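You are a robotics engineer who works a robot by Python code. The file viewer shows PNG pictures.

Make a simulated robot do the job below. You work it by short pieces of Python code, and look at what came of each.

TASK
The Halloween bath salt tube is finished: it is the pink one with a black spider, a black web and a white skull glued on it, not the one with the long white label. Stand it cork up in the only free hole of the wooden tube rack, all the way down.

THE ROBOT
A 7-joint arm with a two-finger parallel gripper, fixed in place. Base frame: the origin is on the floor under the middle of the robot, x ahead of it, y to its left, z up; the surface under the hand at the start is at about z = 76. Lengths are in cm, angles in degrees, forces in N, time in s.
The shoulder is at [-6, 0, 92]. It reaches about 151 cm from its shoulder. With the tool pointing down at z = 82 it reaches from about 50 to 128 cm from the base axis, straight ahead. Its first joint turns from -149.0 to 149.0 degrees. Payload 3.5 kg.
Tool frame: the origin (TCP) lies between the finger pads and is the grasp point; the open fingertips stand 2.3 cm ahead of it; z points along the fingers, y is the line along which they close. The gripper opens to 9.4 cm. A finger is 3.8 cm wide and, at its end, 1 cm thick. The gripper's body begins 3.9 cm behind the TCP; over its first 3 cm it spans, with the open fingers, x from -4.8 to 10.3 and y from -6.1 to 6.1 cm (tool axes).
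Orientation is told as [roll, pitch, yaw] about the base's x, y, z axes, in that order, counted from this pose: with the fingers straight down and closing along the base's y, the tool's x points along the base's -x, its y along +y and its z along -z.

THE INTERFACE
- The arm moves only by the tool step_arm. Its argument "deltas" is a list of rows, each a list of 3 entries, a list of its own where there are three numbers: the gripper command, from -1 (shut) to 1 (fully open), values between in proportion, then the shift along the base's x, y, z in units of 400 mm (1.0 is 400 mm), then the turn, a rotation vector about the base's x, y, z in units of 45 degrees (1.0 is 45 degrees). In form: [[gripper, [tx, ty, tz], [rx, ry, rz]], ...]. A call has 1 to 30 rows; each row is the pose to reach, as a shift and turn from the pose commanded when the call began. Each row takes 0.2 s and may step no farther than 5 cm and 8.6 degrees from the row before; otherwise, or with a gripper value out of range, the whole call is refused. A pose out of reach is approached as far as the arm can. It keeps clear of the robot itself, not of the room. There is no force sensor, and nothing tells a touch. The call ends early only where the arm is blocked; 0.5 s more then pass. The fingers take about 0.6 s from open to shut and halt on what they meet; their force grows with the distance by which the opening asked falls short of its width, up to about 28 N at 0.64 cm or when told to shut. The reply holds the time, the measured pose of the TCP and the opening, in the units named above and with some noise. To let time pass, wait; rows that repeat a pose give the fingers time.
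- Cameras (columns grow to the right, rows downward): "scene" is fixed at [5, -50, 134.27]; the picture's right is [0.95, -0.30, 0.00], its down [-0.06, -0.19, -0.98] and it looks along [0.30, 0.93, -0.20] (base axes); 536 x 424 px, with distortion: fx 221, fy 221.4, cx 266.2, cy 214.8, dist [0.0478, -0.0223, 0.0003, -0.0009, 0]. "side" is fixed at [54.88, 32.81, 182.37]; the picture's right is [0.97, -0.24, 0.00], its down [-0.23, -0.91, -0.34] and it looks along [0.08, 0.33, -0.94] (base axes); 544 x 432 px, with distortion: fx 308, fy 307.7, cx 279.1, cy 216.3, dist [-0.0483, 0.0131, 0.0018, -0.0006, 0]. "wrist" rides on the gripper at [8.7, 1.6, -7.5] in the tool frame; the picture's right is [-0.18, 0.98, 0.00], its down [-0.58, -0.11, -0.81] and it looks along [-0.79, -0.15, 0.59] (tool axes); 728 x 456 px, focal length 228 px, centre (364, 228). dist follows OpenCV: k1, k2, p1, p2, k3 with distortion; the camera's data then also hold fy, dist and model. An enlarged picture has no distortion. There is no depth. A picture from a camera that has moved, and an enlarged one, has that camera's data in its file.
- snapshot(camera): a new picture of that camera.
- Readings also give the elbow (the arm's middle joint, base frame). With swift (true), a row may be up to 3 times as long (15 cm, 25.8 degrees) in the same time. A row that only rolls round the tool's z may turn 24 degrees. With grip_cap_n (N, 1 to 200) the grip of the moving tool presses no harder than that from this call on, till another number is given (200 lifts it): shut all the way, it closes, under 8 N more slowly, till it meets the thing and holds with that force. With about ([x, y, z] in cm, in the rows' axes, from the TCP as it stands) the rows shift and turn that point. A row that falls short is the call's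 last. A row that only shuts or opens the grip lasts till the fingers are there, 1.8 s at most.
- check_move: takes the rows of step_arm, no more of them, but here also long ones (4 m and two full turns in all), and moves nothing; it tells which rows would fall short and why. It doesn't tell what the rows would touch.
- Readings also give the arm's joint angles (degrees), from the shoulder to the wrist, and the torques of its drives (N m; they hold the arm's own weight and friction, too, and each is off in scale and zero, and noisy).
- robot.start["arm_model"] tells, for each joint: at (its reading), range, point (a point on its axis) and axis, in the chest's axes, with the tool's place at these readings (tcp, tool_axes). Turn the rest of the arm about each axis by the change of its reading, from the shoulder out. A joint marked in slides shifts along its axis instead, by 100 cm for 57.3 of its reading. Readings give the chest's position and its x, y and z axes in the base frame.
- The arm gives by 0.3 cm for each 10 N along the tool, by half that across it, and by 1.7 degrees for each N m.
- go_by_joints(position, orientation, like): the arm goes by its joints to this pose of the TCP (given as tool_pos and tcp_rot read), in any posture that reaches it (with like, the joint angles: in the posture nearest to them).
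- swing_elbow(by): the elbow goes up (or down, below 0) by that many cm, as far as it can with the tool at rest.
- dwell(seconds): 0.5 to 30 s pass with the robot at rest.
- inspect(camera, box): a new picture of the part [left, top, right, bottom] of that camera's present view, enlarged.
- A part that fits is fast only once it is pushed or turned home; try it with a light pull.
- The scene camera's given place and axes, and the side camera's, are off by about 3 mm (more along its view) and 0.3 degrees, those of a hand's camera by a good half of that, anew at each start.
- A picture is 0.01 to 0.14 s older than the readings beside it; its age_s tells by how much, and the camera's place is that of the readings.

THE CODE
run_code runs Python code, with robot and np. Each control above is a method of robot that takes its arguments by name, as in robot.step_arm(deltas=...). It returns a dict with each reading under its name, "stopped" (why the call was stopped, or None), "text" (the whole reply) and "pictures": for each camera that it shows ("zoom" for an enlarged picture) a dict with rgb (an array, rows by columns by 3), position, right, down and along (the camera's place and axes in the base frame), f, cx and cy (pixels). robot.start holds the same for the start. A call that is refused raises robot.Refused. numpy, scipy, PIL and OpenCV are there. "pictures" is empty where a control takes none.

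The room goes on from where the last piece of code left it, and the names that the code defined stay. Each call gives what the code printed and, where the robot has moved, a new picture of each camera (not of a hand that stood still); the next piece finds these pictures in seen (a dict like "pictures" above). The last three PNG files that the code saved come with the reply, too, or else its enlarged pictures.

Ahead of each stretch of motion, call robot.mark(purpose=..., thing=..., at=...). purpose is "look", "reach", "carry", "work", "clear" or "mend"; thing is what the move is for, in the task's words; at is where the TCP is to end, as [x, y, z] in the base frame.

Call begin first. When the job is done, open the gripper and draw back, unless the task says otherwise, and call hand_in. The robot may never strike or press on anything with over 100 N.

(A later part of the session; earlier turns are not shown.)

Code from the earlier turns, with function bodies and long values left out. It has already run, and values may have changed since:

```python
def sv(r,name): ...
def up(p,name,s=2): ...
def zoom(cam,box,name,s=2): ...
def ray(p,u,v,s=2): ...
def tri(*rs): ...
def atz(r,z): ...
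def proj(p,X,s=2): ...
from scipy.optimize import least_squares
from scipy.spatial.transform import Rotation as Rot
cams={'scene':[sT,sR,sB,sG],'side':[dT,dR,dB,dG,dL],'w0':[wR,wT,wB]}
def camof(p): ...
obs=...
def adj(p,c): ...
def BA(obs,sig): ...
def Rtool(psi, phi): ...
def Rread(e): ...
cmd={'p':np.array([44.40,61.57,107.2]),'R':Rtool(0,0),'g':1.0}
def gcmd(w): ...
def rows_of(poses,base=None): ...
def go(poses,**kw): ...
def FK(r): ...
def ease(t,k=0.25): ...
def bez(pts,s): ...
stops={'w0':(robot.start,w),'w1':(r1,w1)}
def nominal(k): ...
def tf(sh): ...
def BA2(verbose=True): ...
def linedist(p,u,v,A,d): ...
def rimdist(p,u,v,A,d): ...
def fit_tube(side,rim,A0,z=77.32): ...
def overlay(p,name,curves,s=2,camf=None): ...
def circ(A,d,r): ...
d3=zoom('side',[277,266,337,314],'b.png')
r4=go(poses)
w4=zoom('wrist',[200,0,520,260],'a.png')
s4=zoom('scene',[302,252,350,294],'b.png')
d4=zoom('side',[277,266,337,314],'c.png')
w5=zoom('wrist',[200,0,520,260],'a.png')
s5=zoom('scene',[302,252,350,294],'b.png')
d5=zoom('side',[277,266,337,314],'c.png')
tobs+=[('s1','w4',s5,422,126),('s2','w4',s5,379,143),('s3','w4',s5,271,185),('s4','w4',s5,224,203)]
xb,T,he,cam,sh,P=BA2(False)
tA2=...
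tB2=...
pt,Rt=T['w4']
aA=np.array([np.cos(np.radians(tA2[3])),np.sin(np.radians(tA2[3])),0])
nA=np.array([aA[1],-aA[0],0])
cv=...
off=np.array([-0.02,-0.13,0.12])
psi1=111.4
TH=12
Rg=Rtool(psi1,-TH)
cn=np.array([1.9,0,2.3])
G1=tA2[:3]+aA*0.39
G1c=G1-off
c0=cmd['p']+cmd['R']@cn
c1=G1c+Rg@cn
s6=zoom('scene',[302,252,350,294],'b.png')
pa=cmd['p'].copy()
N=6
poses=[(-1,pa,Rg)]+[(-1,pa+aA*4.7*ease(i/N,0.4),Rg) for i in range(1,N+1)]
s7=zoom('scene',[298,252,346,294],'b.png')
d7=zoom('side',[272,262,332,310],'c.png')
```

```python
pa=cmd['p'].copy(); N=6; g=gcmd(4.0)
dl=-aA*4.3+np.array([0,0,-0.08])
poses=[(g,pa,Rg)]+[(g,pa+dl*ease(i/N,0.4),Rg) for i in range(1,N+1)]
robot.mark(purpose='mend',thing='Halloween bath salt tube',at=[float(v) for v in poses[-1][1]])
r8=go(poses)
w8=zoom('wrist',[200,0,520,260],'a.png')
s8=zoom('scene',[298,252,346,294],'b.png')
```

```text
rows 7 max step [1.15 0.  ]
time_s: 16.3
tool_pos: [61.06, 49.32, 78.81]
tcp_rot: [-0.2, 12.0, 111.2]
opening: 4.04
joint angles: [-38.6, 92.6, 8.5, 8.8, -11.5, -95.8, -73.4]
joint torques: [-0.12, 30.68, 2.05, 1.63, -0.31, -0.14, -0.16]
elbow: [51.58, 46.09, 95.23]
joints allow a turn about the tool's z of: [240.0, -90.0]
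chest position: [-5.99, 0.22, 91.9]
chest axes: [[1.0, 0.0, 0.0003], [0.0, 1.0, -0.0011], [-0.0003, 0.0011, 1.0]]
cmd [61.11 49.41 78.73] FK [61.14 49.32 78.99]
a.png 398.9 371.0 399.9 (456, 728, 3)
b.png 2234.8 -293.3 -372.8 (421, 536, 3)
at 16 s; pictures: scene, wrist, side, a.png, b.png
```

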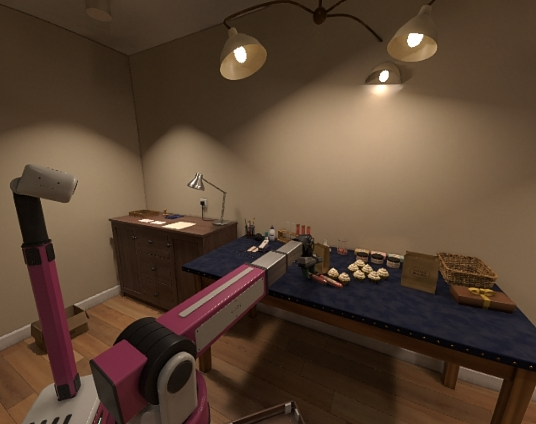

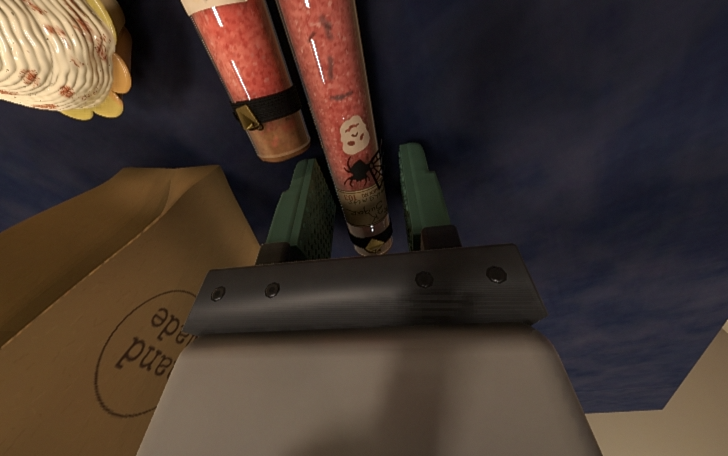

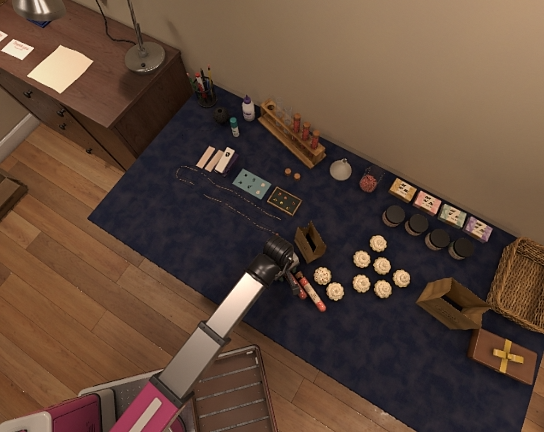

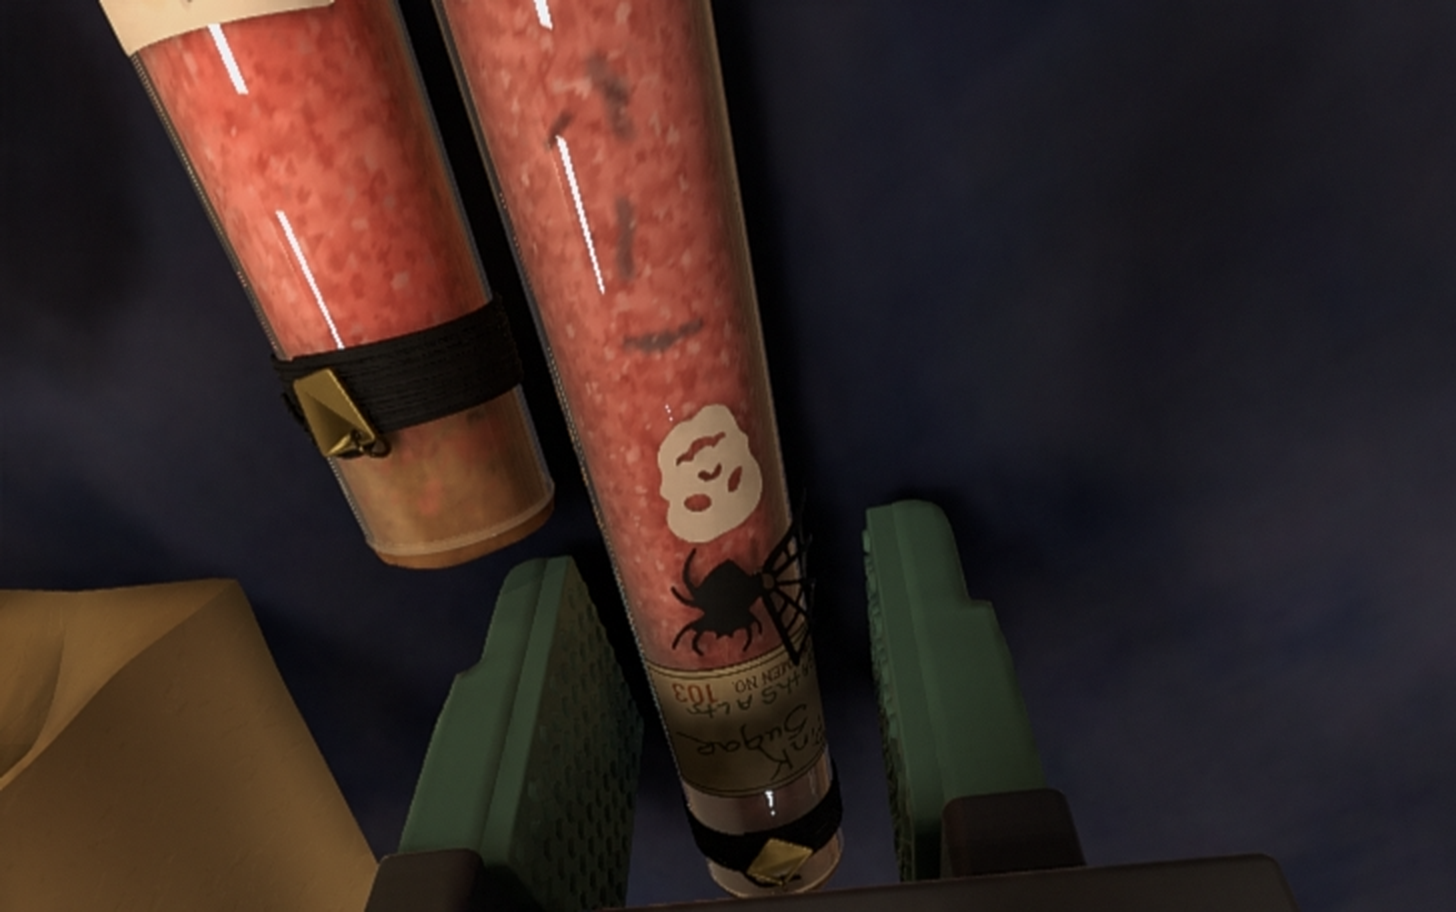

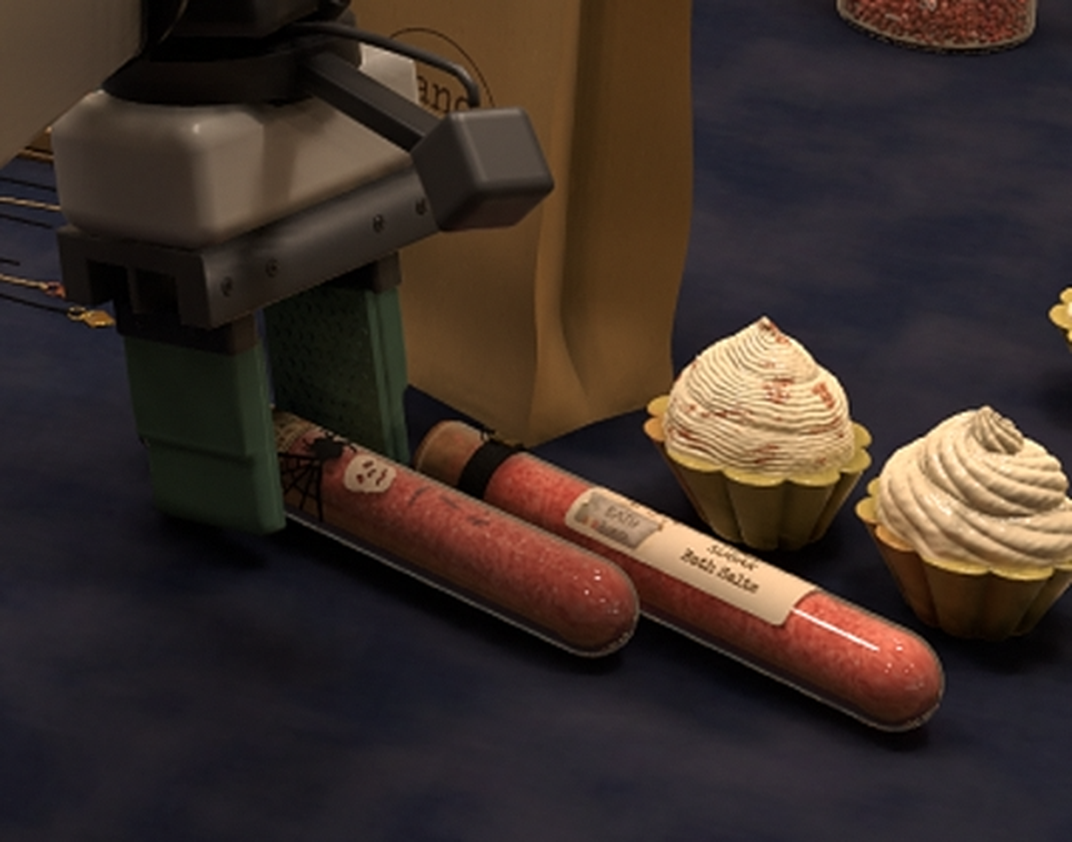

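```python
pa=cmd['p'].copy()
robot.mark(purpose='reach',thing='Halloween bath salt tube',at=[float(v) for v in pa])
r9=go([(-1,pa,Rg)])
w9=zoom('wrist',[200,0,520,260],'a.png')
w9b=zoom('wrist',[300,130,440,265],'b.png')
```

```text
rows 1 max step [0 0]
time_s: 17.1
tool_pos: [61.07, 49.27, 78.86]
tcp_rot: [-0.3, 12.1, 111.2]
opening: 2.45
joint angles: [-38.6, 92.6, 8.5, 8.8, -11.6, -95.9, -73.4]
joint torques: [-0.58, 31.17, 2.13, 0.48, -0.22, -0.13, -0.15]
elbow: [52.04, 46.32, 95.54]
joints allow a turn about the tool's z of: [240.0, -90.0]
chest position: [-5.99, 0.22, 91.9]
chest axes: [[1.0, 0.0, 0.0003], [0.0, 1.0, -0.0011], [-0.0003, 0.0011, 1.0]]
cmd [61.11 49.41 78.73] FK [61.14 49.27 78.99]
a.png 398.9 371.0 399.9 (456, 728, 3)
b.png 768.3 343.7 331.0 (456, 728, 3)
at 17 s; pictures: scene, wrist, side, a.png, b.png
```

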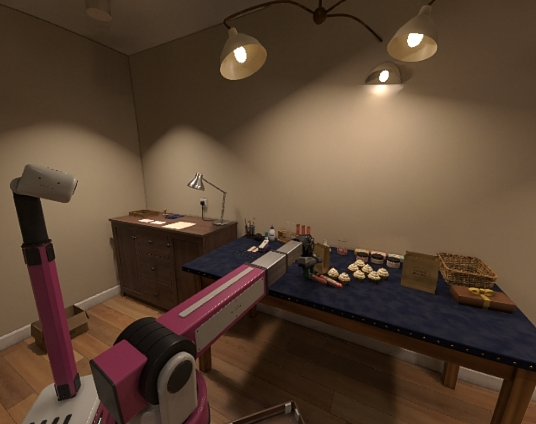

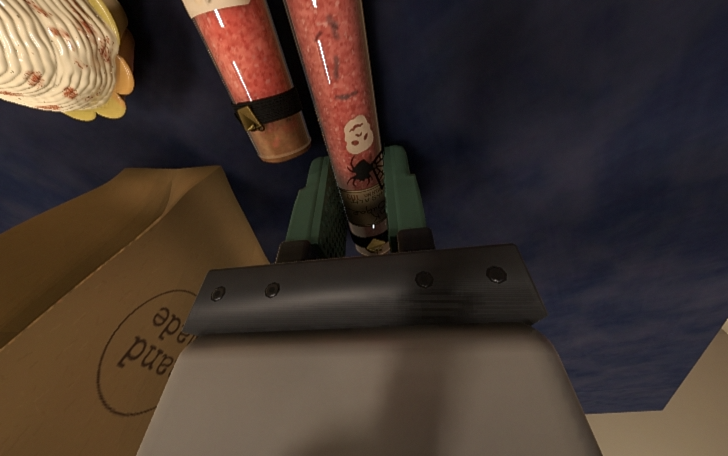

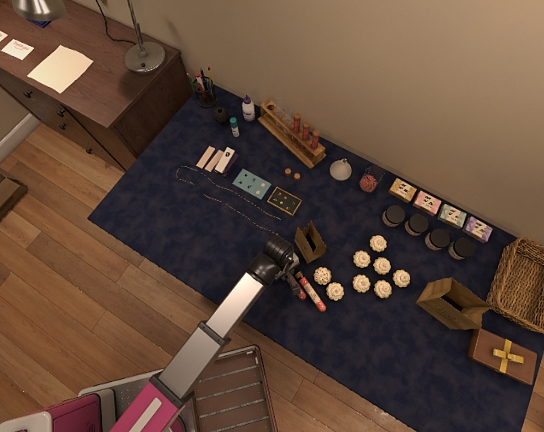

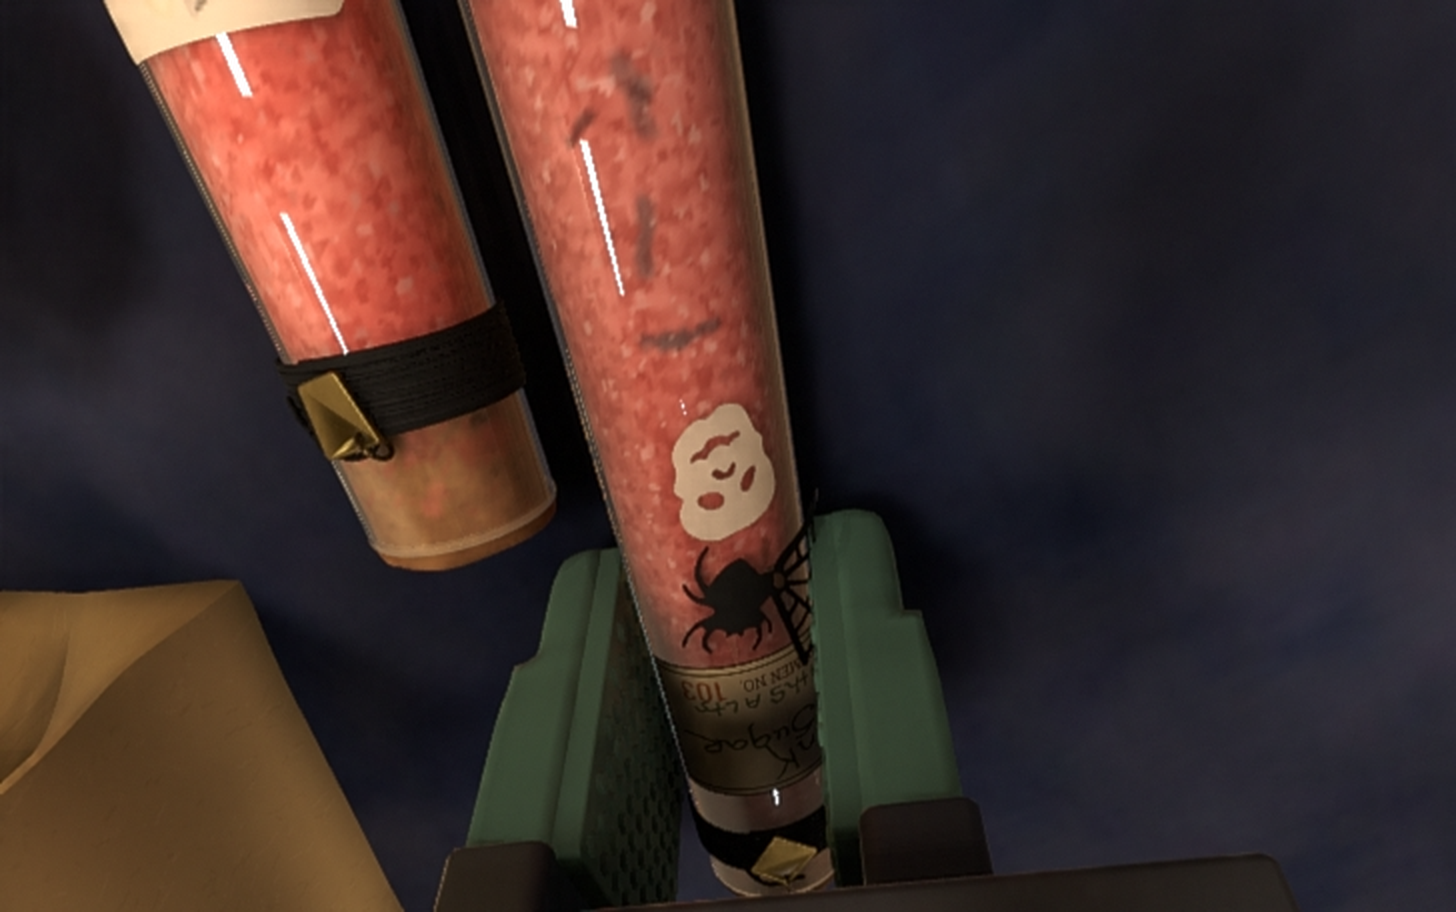

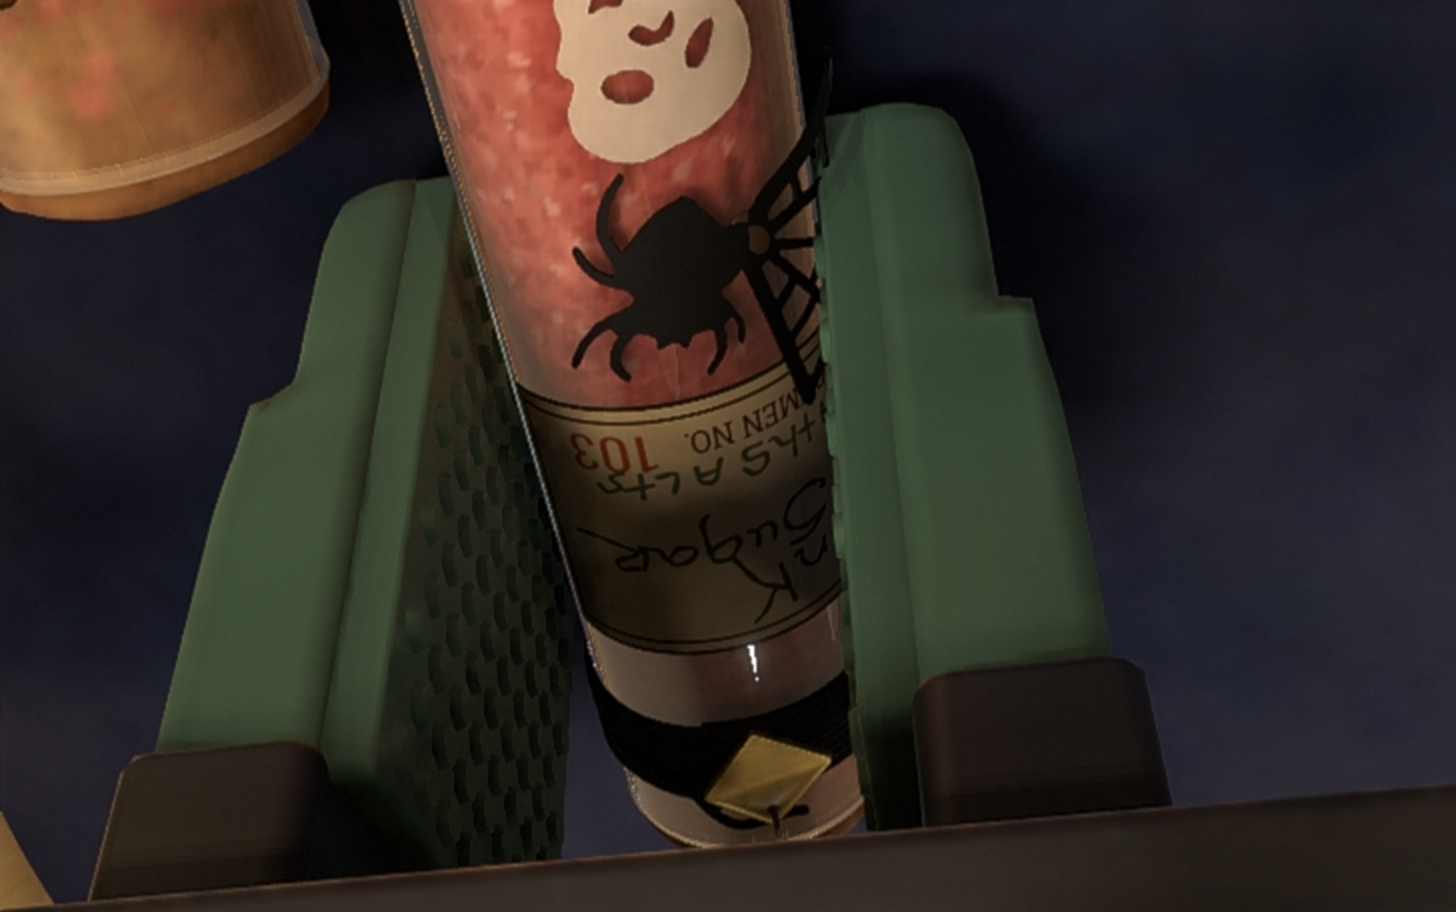

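```python
pa=cmd['p'].copy(); N=4
dl=-nA*0.5+np.array([0,0,2.0])
poses=[(-1,pa+dl*ease(i/N,0.4),Rg) for i in range(1,N+1)]
robot.mark(purpose='carry',thing='Halloween bath salt tube',at=[float(v) for v in poses[-1][1]])
r10=go(poses)
w10=zoom('wrist',[200,0,520,260],'a.png')
s10=zoom('scene',[298,252,346,294],'b.png')
d10=zoom('side',[272,262,332,310],'c.png')
```

```text
rows 4 max step [0.76 0.  ]
time_s: 18.2
tool_pos: [60.5, 49.11, 80.93]
tcp_rot: [-0.3, 12.0, 111.2]
opening: 2.45
joint angles: [-38.7, 93.9, 8.4, 8.7, -11.6, -97.2, -73.6]
joint torques: [-0.08, 30.81, 2.71, 2.16, -0.41, -0.17, -0.1]
elbow: [51.53, 46.13, 97.06]
joints allow a turn about the tool's z of: [240.0, -90.0]
chest position: [-5.99, 0.22, 91.9]
chest axes: [[1.0, 0.0, 0.0003], [0.0, 1.0, -0.0011], [-0.0003, 0.0011, 1.0]]
cmd [60.65 49.23 80.73] FK [60.68 49.11 80.87]
a.png 398.9 371.0 399.9 (456, 728, 3)
b.png 2234.8 -293.3 -372.8 (421, 536, 3)
c.png 2767.0 65.1 -411.4 (435, 544, 3)
at 18 s; pictures: scene, wrist, side, a.png, b.png, c.png
```

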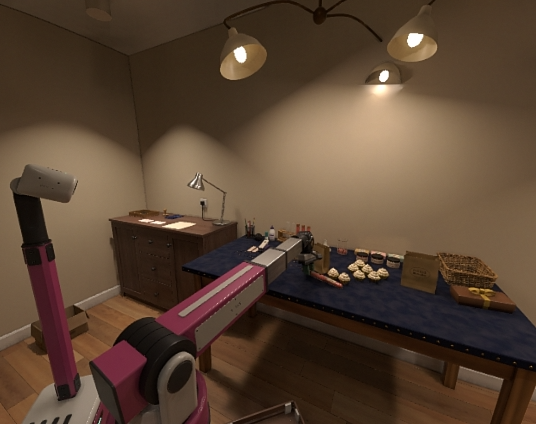

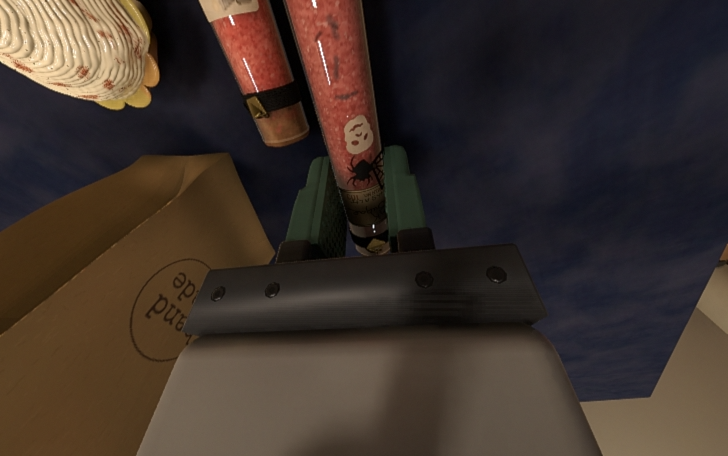

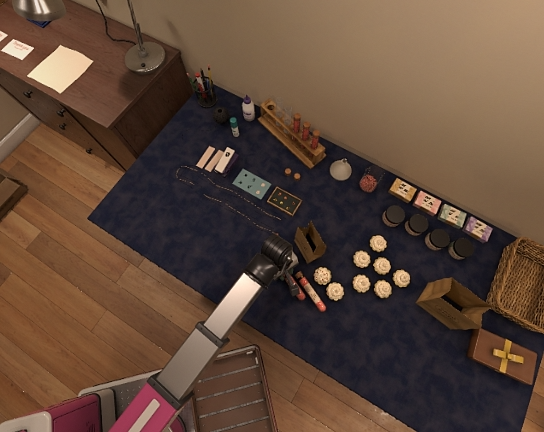

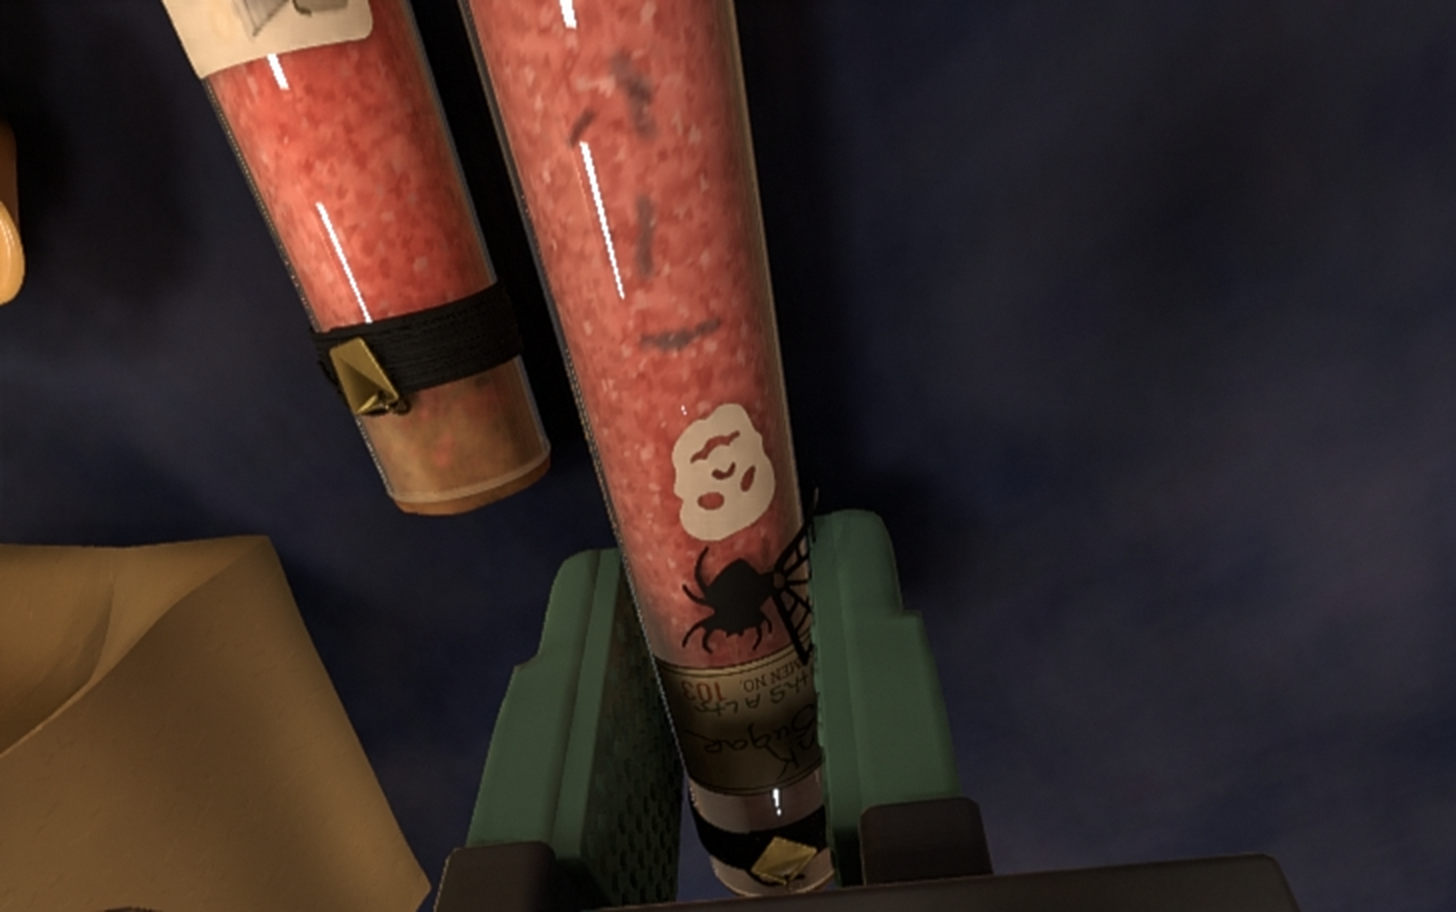

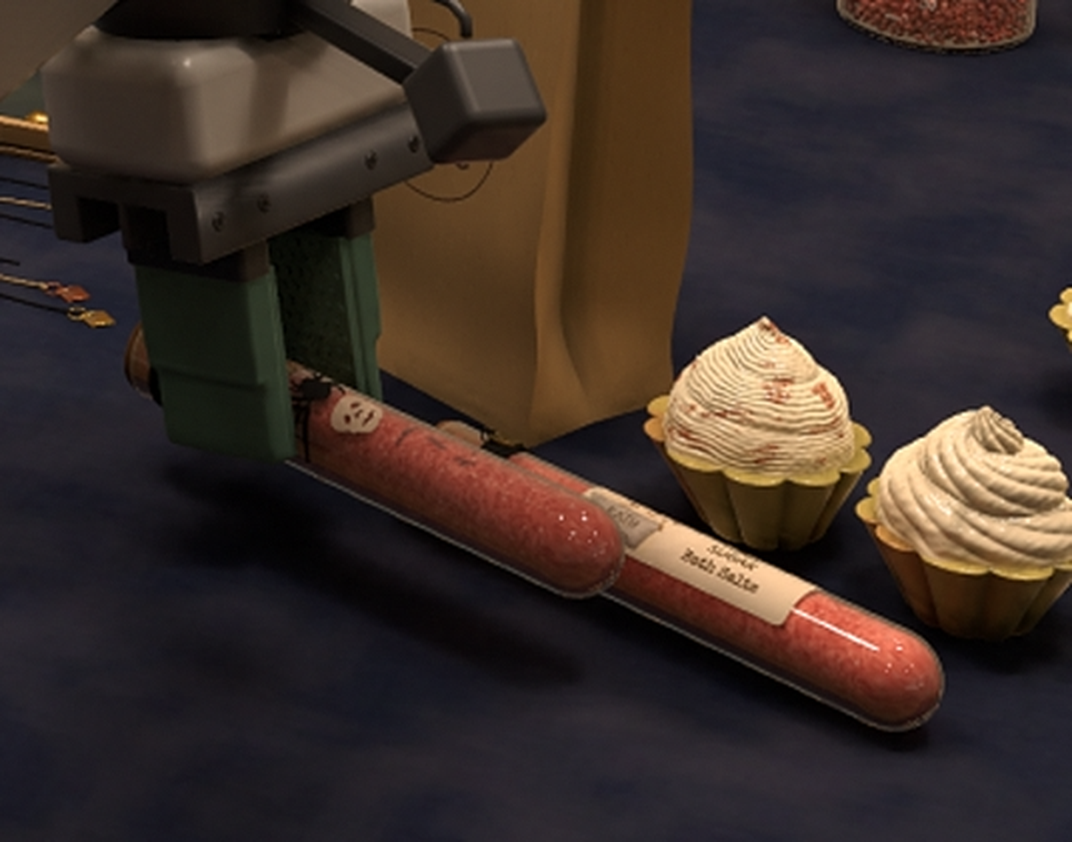

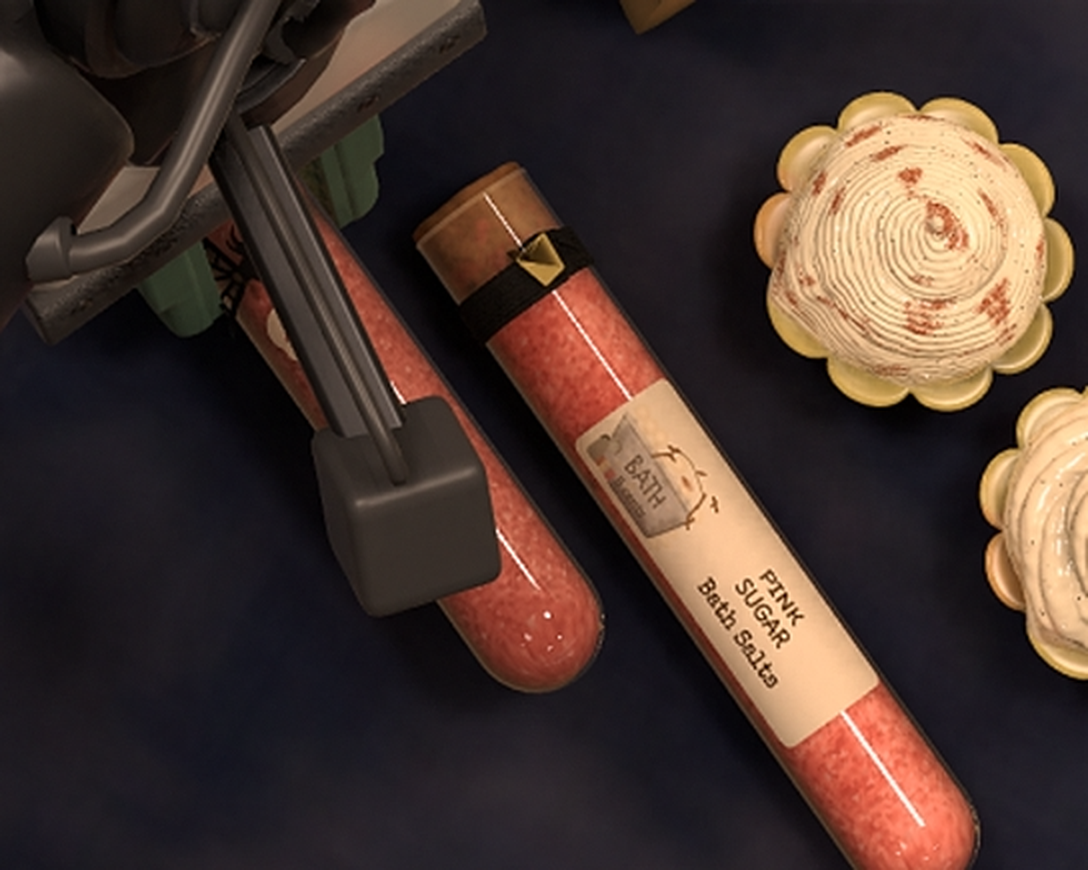

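```python
cams['w10']=[w10]; cams['scene']+=[s6,s7,s8,s10]; cams['side']+=[d7,d10]; stops['w10']=(r10,w10)
obs['bagA']+=[(w10,268,536)]
obs['bagB']+=[(w10,431,887)]
obs['stud2_b']+=[(w10,357,384),(d10,549,261)]
obs['bs_h']=[(s10,576,548),(d10,540,628)]
obs['skull_h']=[(s10,356,412),(w10,725,474)]
tobs+=[('s1','w10',s10,414,144),('s2','w10',s10,371,160),('s3','w10',s10,264,203),('s4','w10',s10,219,221)]
xb,T,he,cam,sh,P=BA2(False)
for k in ['bs_h','skull_h','stud2_b','bagA','bagB','hole','holelow','e1','c3']: print(k,P[k],[np.round(proj(cam(p),P[k])-[u,v]).tolist() for p,u,v in obs[k]])
pt,Rt=T['w10']; print(pt,cmd['p'],Rot.from_matrix(Rt@cmd['R'].T).as_rotvec(degrees=True))
side=[(w10,463,5),(w10,570,365),(w10,619,535),(w10,653,660),(w10,739,5),(w10,779,350),(w10,797,500),(s10,300,468),(s10,550,590),(s10,420,415),(s10,590,499),(d10,590,585),(d10,440,378),(d10,485,662),(d10,300,390)]
def res(x):
    A=x[:3]; d=np.array([np.cos(np.radians(x[3])),np.sin(np.radians(x[3])),np.radians(x[4])]); d/=np.linalg.norm(d)
    return [(linedist(*s,A,d)-x[5])/0.03 for s in side]+list((A-P['bs_h'])/0.05)
s=least_squares(res,np.r_[P['bs_h'],111.4,0,1.25],loss='soft_l1'); print(s.x,np.round(s.fun,1))
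x=s.x; d=np.array([np.cos(np.radians(x[3])),np.sin(np.radians(x[3])),np.radians(x[4])]); d/=np.linalg.norm(d)
bT=Rt.T@(x[:3]-pt); uT=Rt.T@d; print('sphere centre in tool',bT,'up axis in tool',np.round(uT,4).tolist(),'tilt',np.degrees(np.arctan2(-uT[2],-uT[0])),np.degrees(uT[1]), 'axis at x=0',bT-uT*bT[0]/uT[0])
```

```text
scene [ 0.1   0.32  0.06 -0.35  0.19 -0.2 ] side [ 0.03 -0.07  0.   -0.11  0.   -0.02] he [-0.28  0.04  0.25  0.21 -0.15 -0.13] stops [-0.05 -0.    0.01  0.02  0.   -0.01  0.02  0.04  0.    0.03 -0.02  0.02
  0.01  0.02 -0.01 -0.01  0.01 -0.02 -0.01 -0.01 -0.02  0.01 -0.01  0.01
  0.01 -0.07  0.01 -0.    0.01 -0.01]
shape [ 2.63 -4.81  2.15  3.92  2.59 -3.97  4.69  1.86  2.3   0.09]
bs_h [64.29 39.59 79.21] [[1.0, 0.0], [-1.0, -0.0]]
skull_h [61.43 45.62 80.47] [[1.0, 0.0], [0.0, 0.0]]
stud2_b [66.27 46.08 78.71] [[1.0, 1.0], [4.0, 0.0], [-0.0, -4.0], [-2.0, -6.0]]
bagA [69.42 50.11 76.02] [[-5.0, 1.0], [-1.0, -0.0], [-0.0, 0.0], [-3.0, -2.0], [0.0, -0.0], [-0.0, 1.0], [0.0, 1.0]]
bagB [67.1  59.42 76.03] [[-1.0, 1.0], [1.0, 0.0], [-0.0, 0.0], [0.0, 1.0]]
hole [ 71.33 111.46  83.99] [[-0.0, 1.0], [0.0, 1.0], [1.0, 1.0]]
holelow [ 71.24 111.32  78.82] [[-1.0, 2.0], [0.0, 1.0], [1.0, 2.0]]
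e1 [ 73.66 107.43  92.12] [[0.0, 0.0], [-0.0, -0.0], [-0.0, 0.0]]
c3 [78.21 99.01 92.29] [[-0.0, 1.0], [0.0, 0.0], [0.0, 1.0]]
[60.58 49.1  80.87] [60.65 49.23 80.73] [ 0.12 -0.19 -0.16]
[ 64.28  39.58  79.22 111.14   0.75   1.22] [ 0.6 -0.4 -0.5  0.3  1.8  0.2 -0.5  0.8  0.8  4.4  0.5 -0.6 -2.  -2.2
 -5.2 -0.2 -0.1  0.3]
sphere centre in tool [9.65 0.01 3.73] up axis in tool [-0.9755, -0.0018, -0.22] tilt 12.70956015033883 -0.10596731700762779 axis at x=0 [ 0.   -0.01  1.55]
at 18 s; pictures: none, as the robot has not moved
```

```python
bT=np.array([9.65,0.0,3.73]); tilt=12.6; uT=-np.array([np.cos(np.radians(tilt)),0,np.sin(np.radians(tilt))])
Hxy=np.array([71.32,111.46]); psiF=40
B0=cmd['p']+cmd['R']@bT; B1=np.array([*Hxy,86.6])-off
ctrl=[B0,B0+np.array([-4,5,7]),[54,72,89],[60,98,89],B1+np.array([-5,-4.6,1.2]),B1]
N=28; carry=[]
for i in range(1,N+1):
    t=i/N; s=ease(t,0.33); B=bez(ctrl,s)
    R=Rtool(111.4+(psiF-111.4)*ease(t/0.9,0.3),-12+(90-tilt+12)*ease(t/0.86,0.3))
    carry.append((-1,B-R@bT,R))
def IK(p,R,q0,ref):
    def f(y):
        q=[y[0],y[1],y[2]-0.15,y[2]+0.15,y[3],y[4],y[5]]; r=dict(ref); r['joint angles']=q; pp,RR=FK(r)
        return np.r_[pp-p,Rot.from_matrix(RR@R.T).as_rotvec(degrees=True)]
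    return least_squares(f,q0).x
q=np.array([-38.7,93.9,8.55,-11.6,-97.2,-73.6])
def segd(A,Bq,Cq,D):
    ts=np.linspace(0,1,25); X=A+np.outer(ts,Bq-A); Y=Cq+np.outer(ts,D-Cq); return np.min(np.linalg.norm(X[:,None]-Y[None],axis=2))
def vert(k): return np.array([*P[k][:2],76.]),P[k]
for g,p,R in carry:
    q=IK(p,R,q,r10); B=p+R@bT; top=B+14*R@uT; camp=p+R@np.array([9,1.6,-8]); railR=p+R@np.array([0,-4.7,-5]); wr=p+R@np.array([0,0,-17.2])
    o=[min(segd(B,top,*vert(k)) for k in('bagAt','bagBt')),min(segd(railR,camp,*vert(k)) for k in('bagAt','bagBt')),segd(B,top,*vert('e1')),min(segd(camp,wr,*vert(k)) for k in('gluetip','stick','punch'))]
    print(np.round(B,1),np.round(p,1),'camz',round(camp[2],1),np.round(q,0),np.round(o,1))
print(robot.check_move(deltas=rows_of(carry))['text'])
```

```text
[64.3 39.8 79.2] [60.6 49.3 80.9] camz 90.5 [-39.  94.   9. -11. -97. -73.] [ 9.   5.6 56.4 47.1]
[64.1 40.  79.5] [60.6 49.6 81.4] camz 90.9 [-39.  94.   9. -10. -98. -73.] [ 9.   5.6 56.2 47.3]
[63.8 40.5 80. ] [60.6 50.1 82.2] camz 91.5 [-39.  95.   9.  -8. -98. -71.] [ 8.9  5.6 55.6 47.6]
[63.4 41.3 80.6] [60.5 50.9 83.3] camz 92.2 [-39.  96.   9.  -6. -98. -69.] [ 8.8  5.7 54.7 48. ]
[62.9 42.6 81.4] [60.4 52.1 84.7] camz 93.1 [-39.  97.   9.  -3. -98. -66.] [ 8.8  6.  53.4 48.3]
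[62.2 44.5 82.3] [60.2 53.8 86.2] camz 94.0 [-39.  98.   9.   1. -97. -63.] [ 8.5  5.7 51.7 48.5]
[61.4 47.1 83.3] [60.1 56.2 88. ] camz 95.0 [-39.  99.   9.   5. -96. -58.] [ 8.   4.8 49.3 48.4]
[60.7 50.5 84.2] [60.  59.2 89.8] camz 95.9 [-40. 100.  10.   9. -93. -53.] [ 7.7  4.8 46.3 47.9]
[59.9 54.8 85.2] [59.9 63.  91.5] camz 96.6 [-41. 100.  10.  12. -89. -48.] [ 7.8  6.4 42.7 46.4]
[59.3 60.  86.1] [59.8 67.5 93.1] camz 97.2 [-43. 101.  11.  15. -85. -42.] [ 8.4  9.  38.5 43.1]
[59.  65.3 86.8] [59.9 72.2 94.5] camz 97.5 [-45. 101.  11.  16. -79. -37.] [10.4 11.5 34.3 39. ]
[59.  70.8 87.3] [60.2 76.8 95.6] camz 97.5 [-46. 101.  12.  17. -73. -33.] [14.2 14.2 30.2 34.7]
[59.2 76.3 87.7] [60.6 81.4 96.5] camz 97.4 [-48. 101.  12.  17. -67. -28.] [18.7 17.2 26.4 30.4]
[59.7 81.6 88. ] [61.2 85.8 97.3] camz 97.0 [-50. 100.  13.  16. -60. -23.] [23.4 20.5 22.9 26.2]
[60.4 86.6 88.1] [61.9 89.9 97.8] camz 96.4 [-51. 100.  14.  14. -53. -18.] [28.  24.  19.8 22.1]
[61.3 91.3 88.1] [62.6 93.7 98.1] camz 95.6 [-53.  99.  14.  10. -46. -13.] [32.3 27.6 17.1 18.4]
[62.5 95.5 88.1] [63.4 97.  98.3] camz 94.7 [-54.  98.  15.   5. -39.  -6.] [36.3 31.1 14.3 15.1]
[63.7 99.3 88. ] [ 64.3 100.1  98.3] camz 93.7 [-55.  97.  15.  -2. -34.   2.] [39.9 34.3 11.5 12.5]
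[ 65.1 102.6  87.8] [ 65.2 102.7  98.1] camz 92.8 [-56.  97.  16. -11. -29.  12.] [43.1 37.1  9.  11. ]
[ 66.4 105.2  87.5] [ 66.1 104.9  97.9] camz 91.9 [-57.  96.  17. -21. -26.  22.] [45.6 39.3  7.1 10.5]
[ 67.6 107.2  87.3] [ 67.  106.5  97.6] camz 91.2 [-57.  95.  17. -30. -25.  31.] [47.5 40.9  5.8  9.9]
[ 68.6 108.6  87.1] [ 67.7 107.8  97.4] camz 90.6 [-57.  95.  17. -37. -24.  39.] [49.  42.1  5.1  8.6]
[ 69.5 109.7  86.9] [ 68.4 108.7  97.2] camz 90.2 [-58.  94.  18. -43. -24.  44.] [50.1 42.9  4.7  7.8]
[ 70.2 110.4  86.8] [ 69.  109.4  97. ] camz 90.0 [-58.  94.  18. -45. -24.  47.] [50.9 43.6  4.6  7.5]
[ 70.7 111.   86.6] [ 69.5 110.   96.9] camz 89.8 [-58.  94.  18. -46. -24.  47.] [51.4 44.2  4.6  7.4]
[ 71.  111.3  86.5] [ 69.9 110.3  96.8] camz 89.7 [-58.  94.  18. -46. -24.  47.] [51.8 44.5  4.7  7.5]
[ 71.3 111.5  86.5] [ 70.1 110.5  96.7] camz 89.7 [-58.  94.  18. -46. -24.  47.] [52.  44.7  4.7  7.6]
[ 71.3 111.6  86.5] [ 70.2 110.6  96.7] camz 89.7 [-58.  94.  18. -46. -24.  47.] [52.1 44.8  4.8  7.6]
rows 28 max step [4.85 6.67]
every row is in reach
at 18 s; pictures: scene, wrist, side
```

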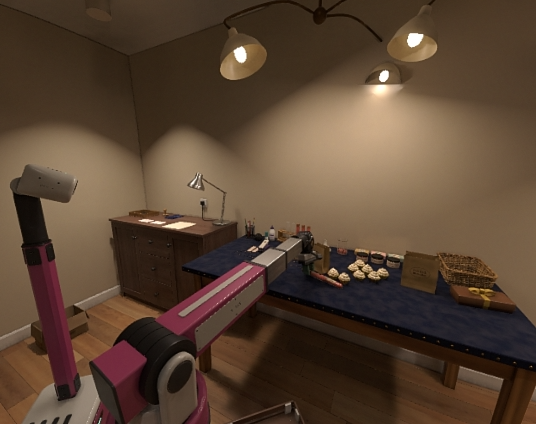

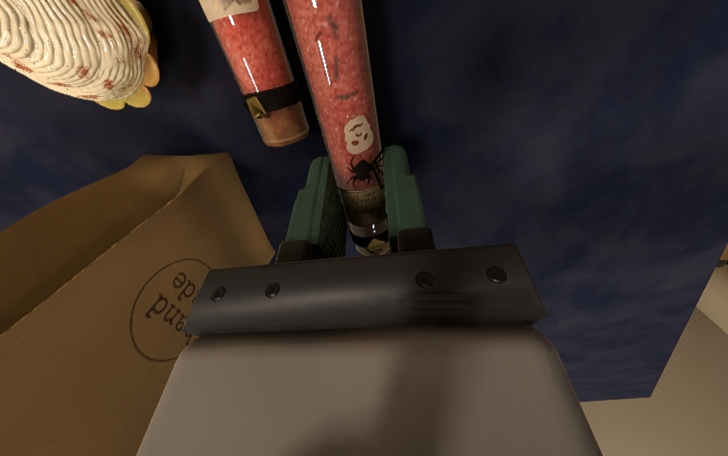

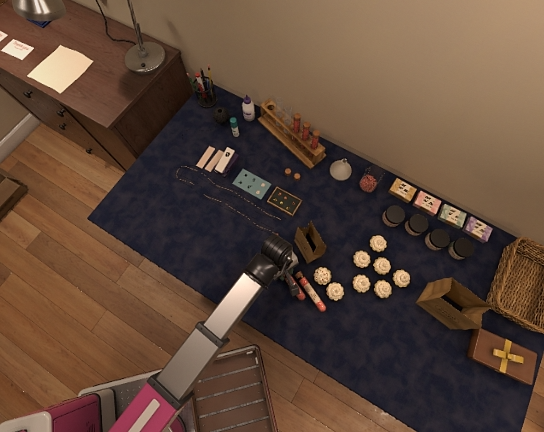

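```python
ctrl=[B0,B0+np.array([-6.5,4.5,7.5]),[52,72,89],[60,98,89],B1+np.array([-5,-4.6,1.2]),B1]
N=30; carry=[]
for i in range(1,N+1):
    t=i/N; s=ease(t,0.33); B=bez(ctrl,s)
    R=Rtool(111.4+(psiF-111.4)*ease(t/0.9,0.3),-12+(90-tilt+12)*ease(t/0.86,0.3))
    carry.append((-1,B-R@bT,R))
print(min(min(segd(p+R@np.array([-2.6,-4.7,-4]),p+R@np.array([2.6,-4.7,-4]),*vert(k)) for k in('bagAt','bagBt')) for g,p,R in carry))
robot.mark(purpose='carry',thing='Halloween bath salt tube',at=[float(v) for v in carry[-1][1]])
r11=go(carry)
w11=zoom('wrist',[164,0,564,260],'a.png')
s11=zoom('scene',[262,205,316,250],'b.png')
d11=zoom('side',[240,82,310,142],'c.png')
```

```text
4.399995746532123
rows 30 max step [4.54 6.23]
time_s: 24.5
tool_pos: [70.16, 110.57, 96.76]
tcp_rot: [0.5, -77.5, 39.8]
opening: 2.43
joint angles: [-57.5, 94.2, 18.3, 18.5, -45.6, -24.1, 47.1]
joint torques: [0.5, 45.52, 3.01, 1.41, -0.27, 0.77, -0.16]
elbow: [51.96, 91.18, 100.2]
joints allow a turn about the tool's z of: [120.0, -220.0]
chest position: [-6.02, 0.11, 91.94]
chest axes: [[1.0, 0.0, 0.0003], [0.0, 1.0, -0.0019], [-0.0003, 0.0019, 1.0]]
cmd [ 70.16 110.6   96.71] FK [ 70.21 110.25  96.87]
a.png 398.9 364.0 399.9 (456, 728, 3)
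b.png 2075.7 54.1 91.4 (421, 536, 3)
c.png 2182.6 301.1 964.1 (435, 544, 3)
at 25 s; pictures: scene, wrist, side, a.png, b.png, c.png
```

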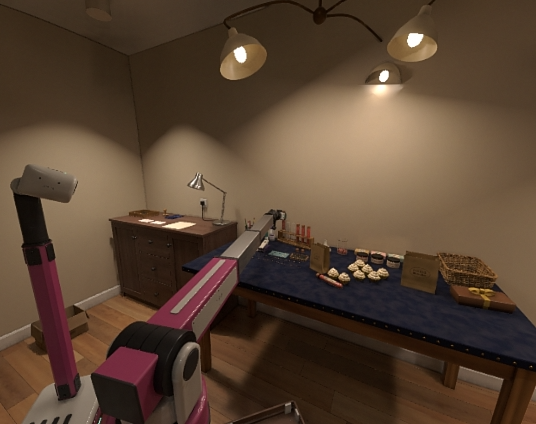

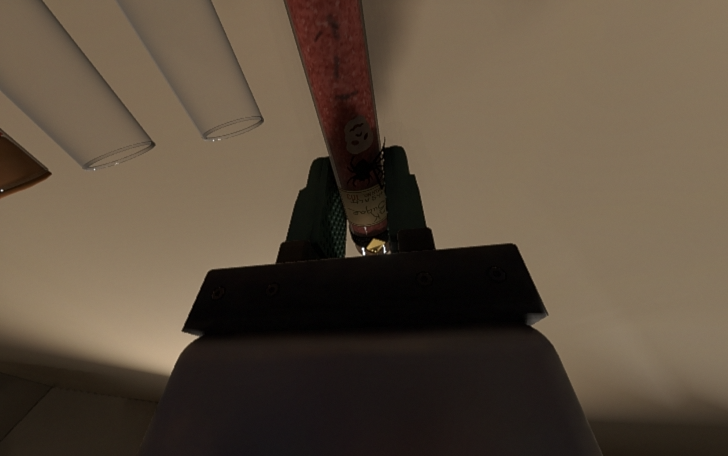

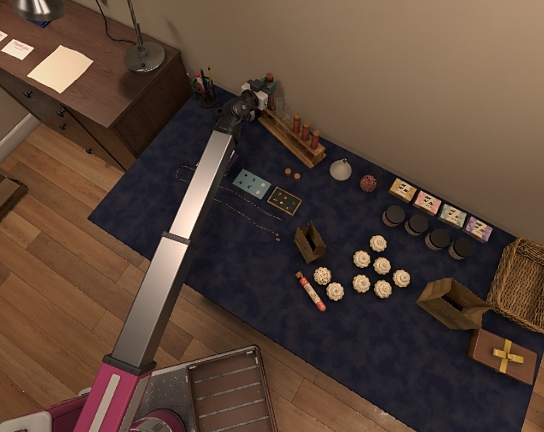

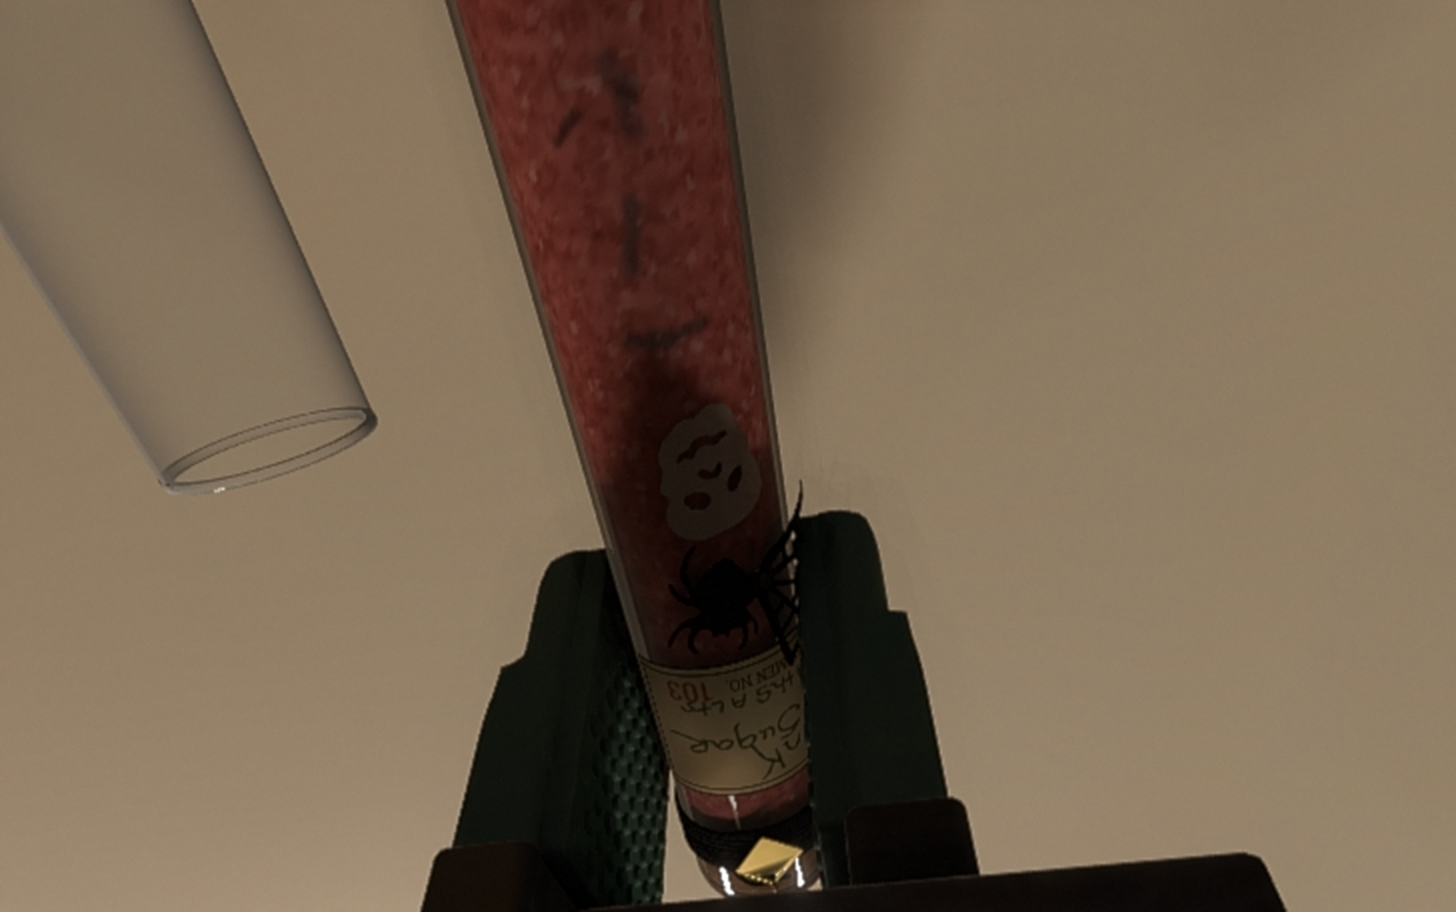

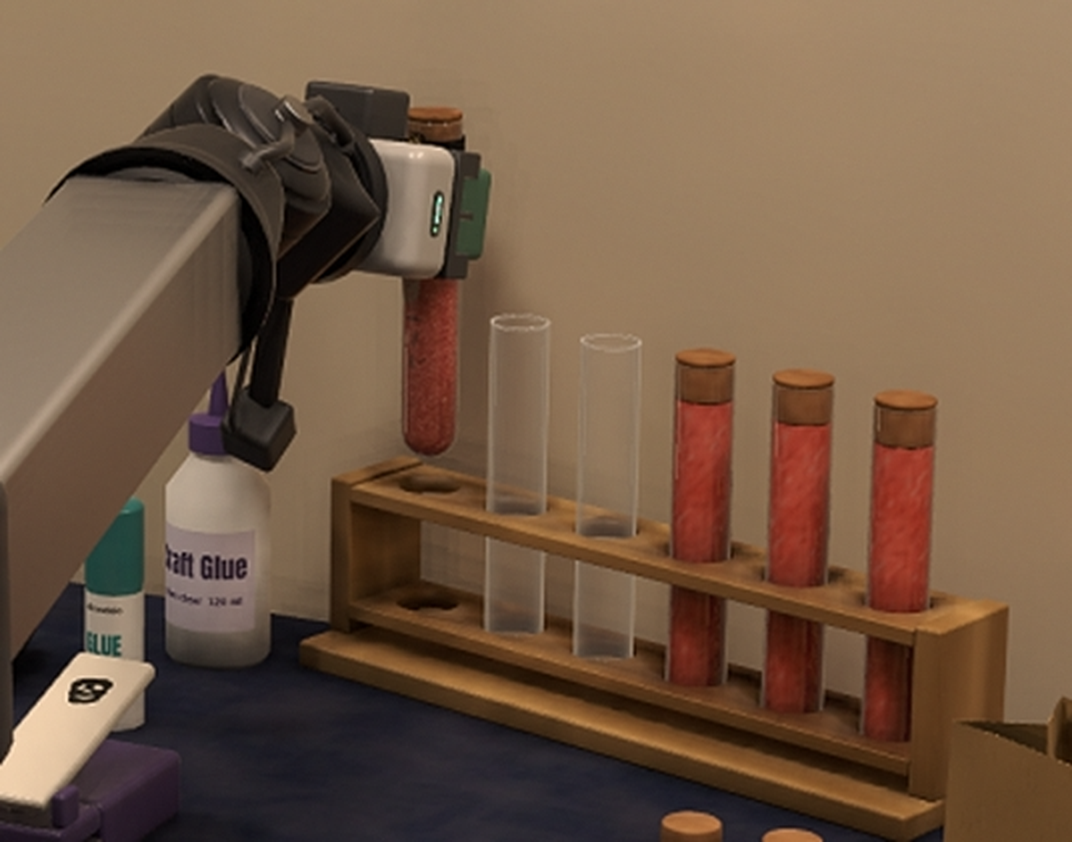

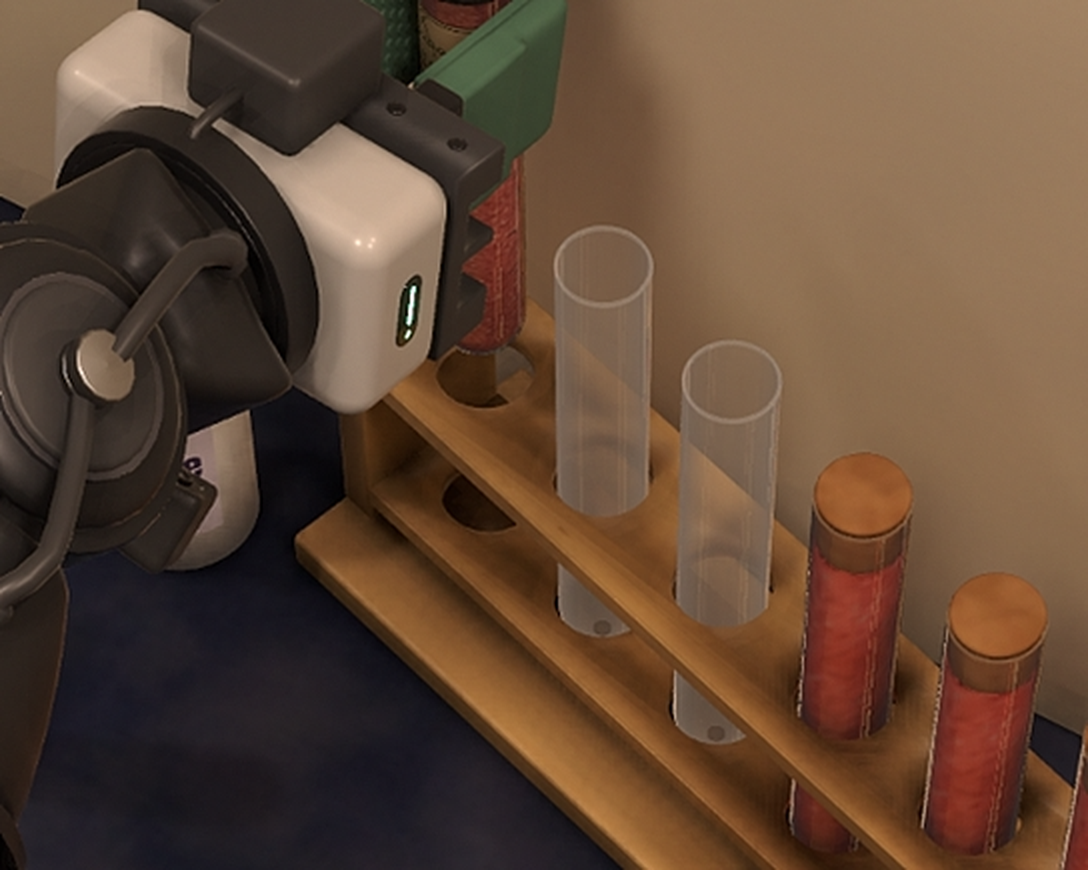

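```python
w11b=zoom('wrist',[0,0,340,213],'a.png')
s11b=zoom('scene',[266,208,298,242],'b.png')
d11b=zoom('side',[250,70,300,124],'c.png')
```

```text
a.png 487.0 779.3 488.1 (456, 728, 3)
b.png 2743.7 71.9 84.4 (421, 536, 3)
c.png 2415.7 304.2 1164.1 (435, 544, 3)
at 25 s; pictures: a.png, b.png, c.png
```

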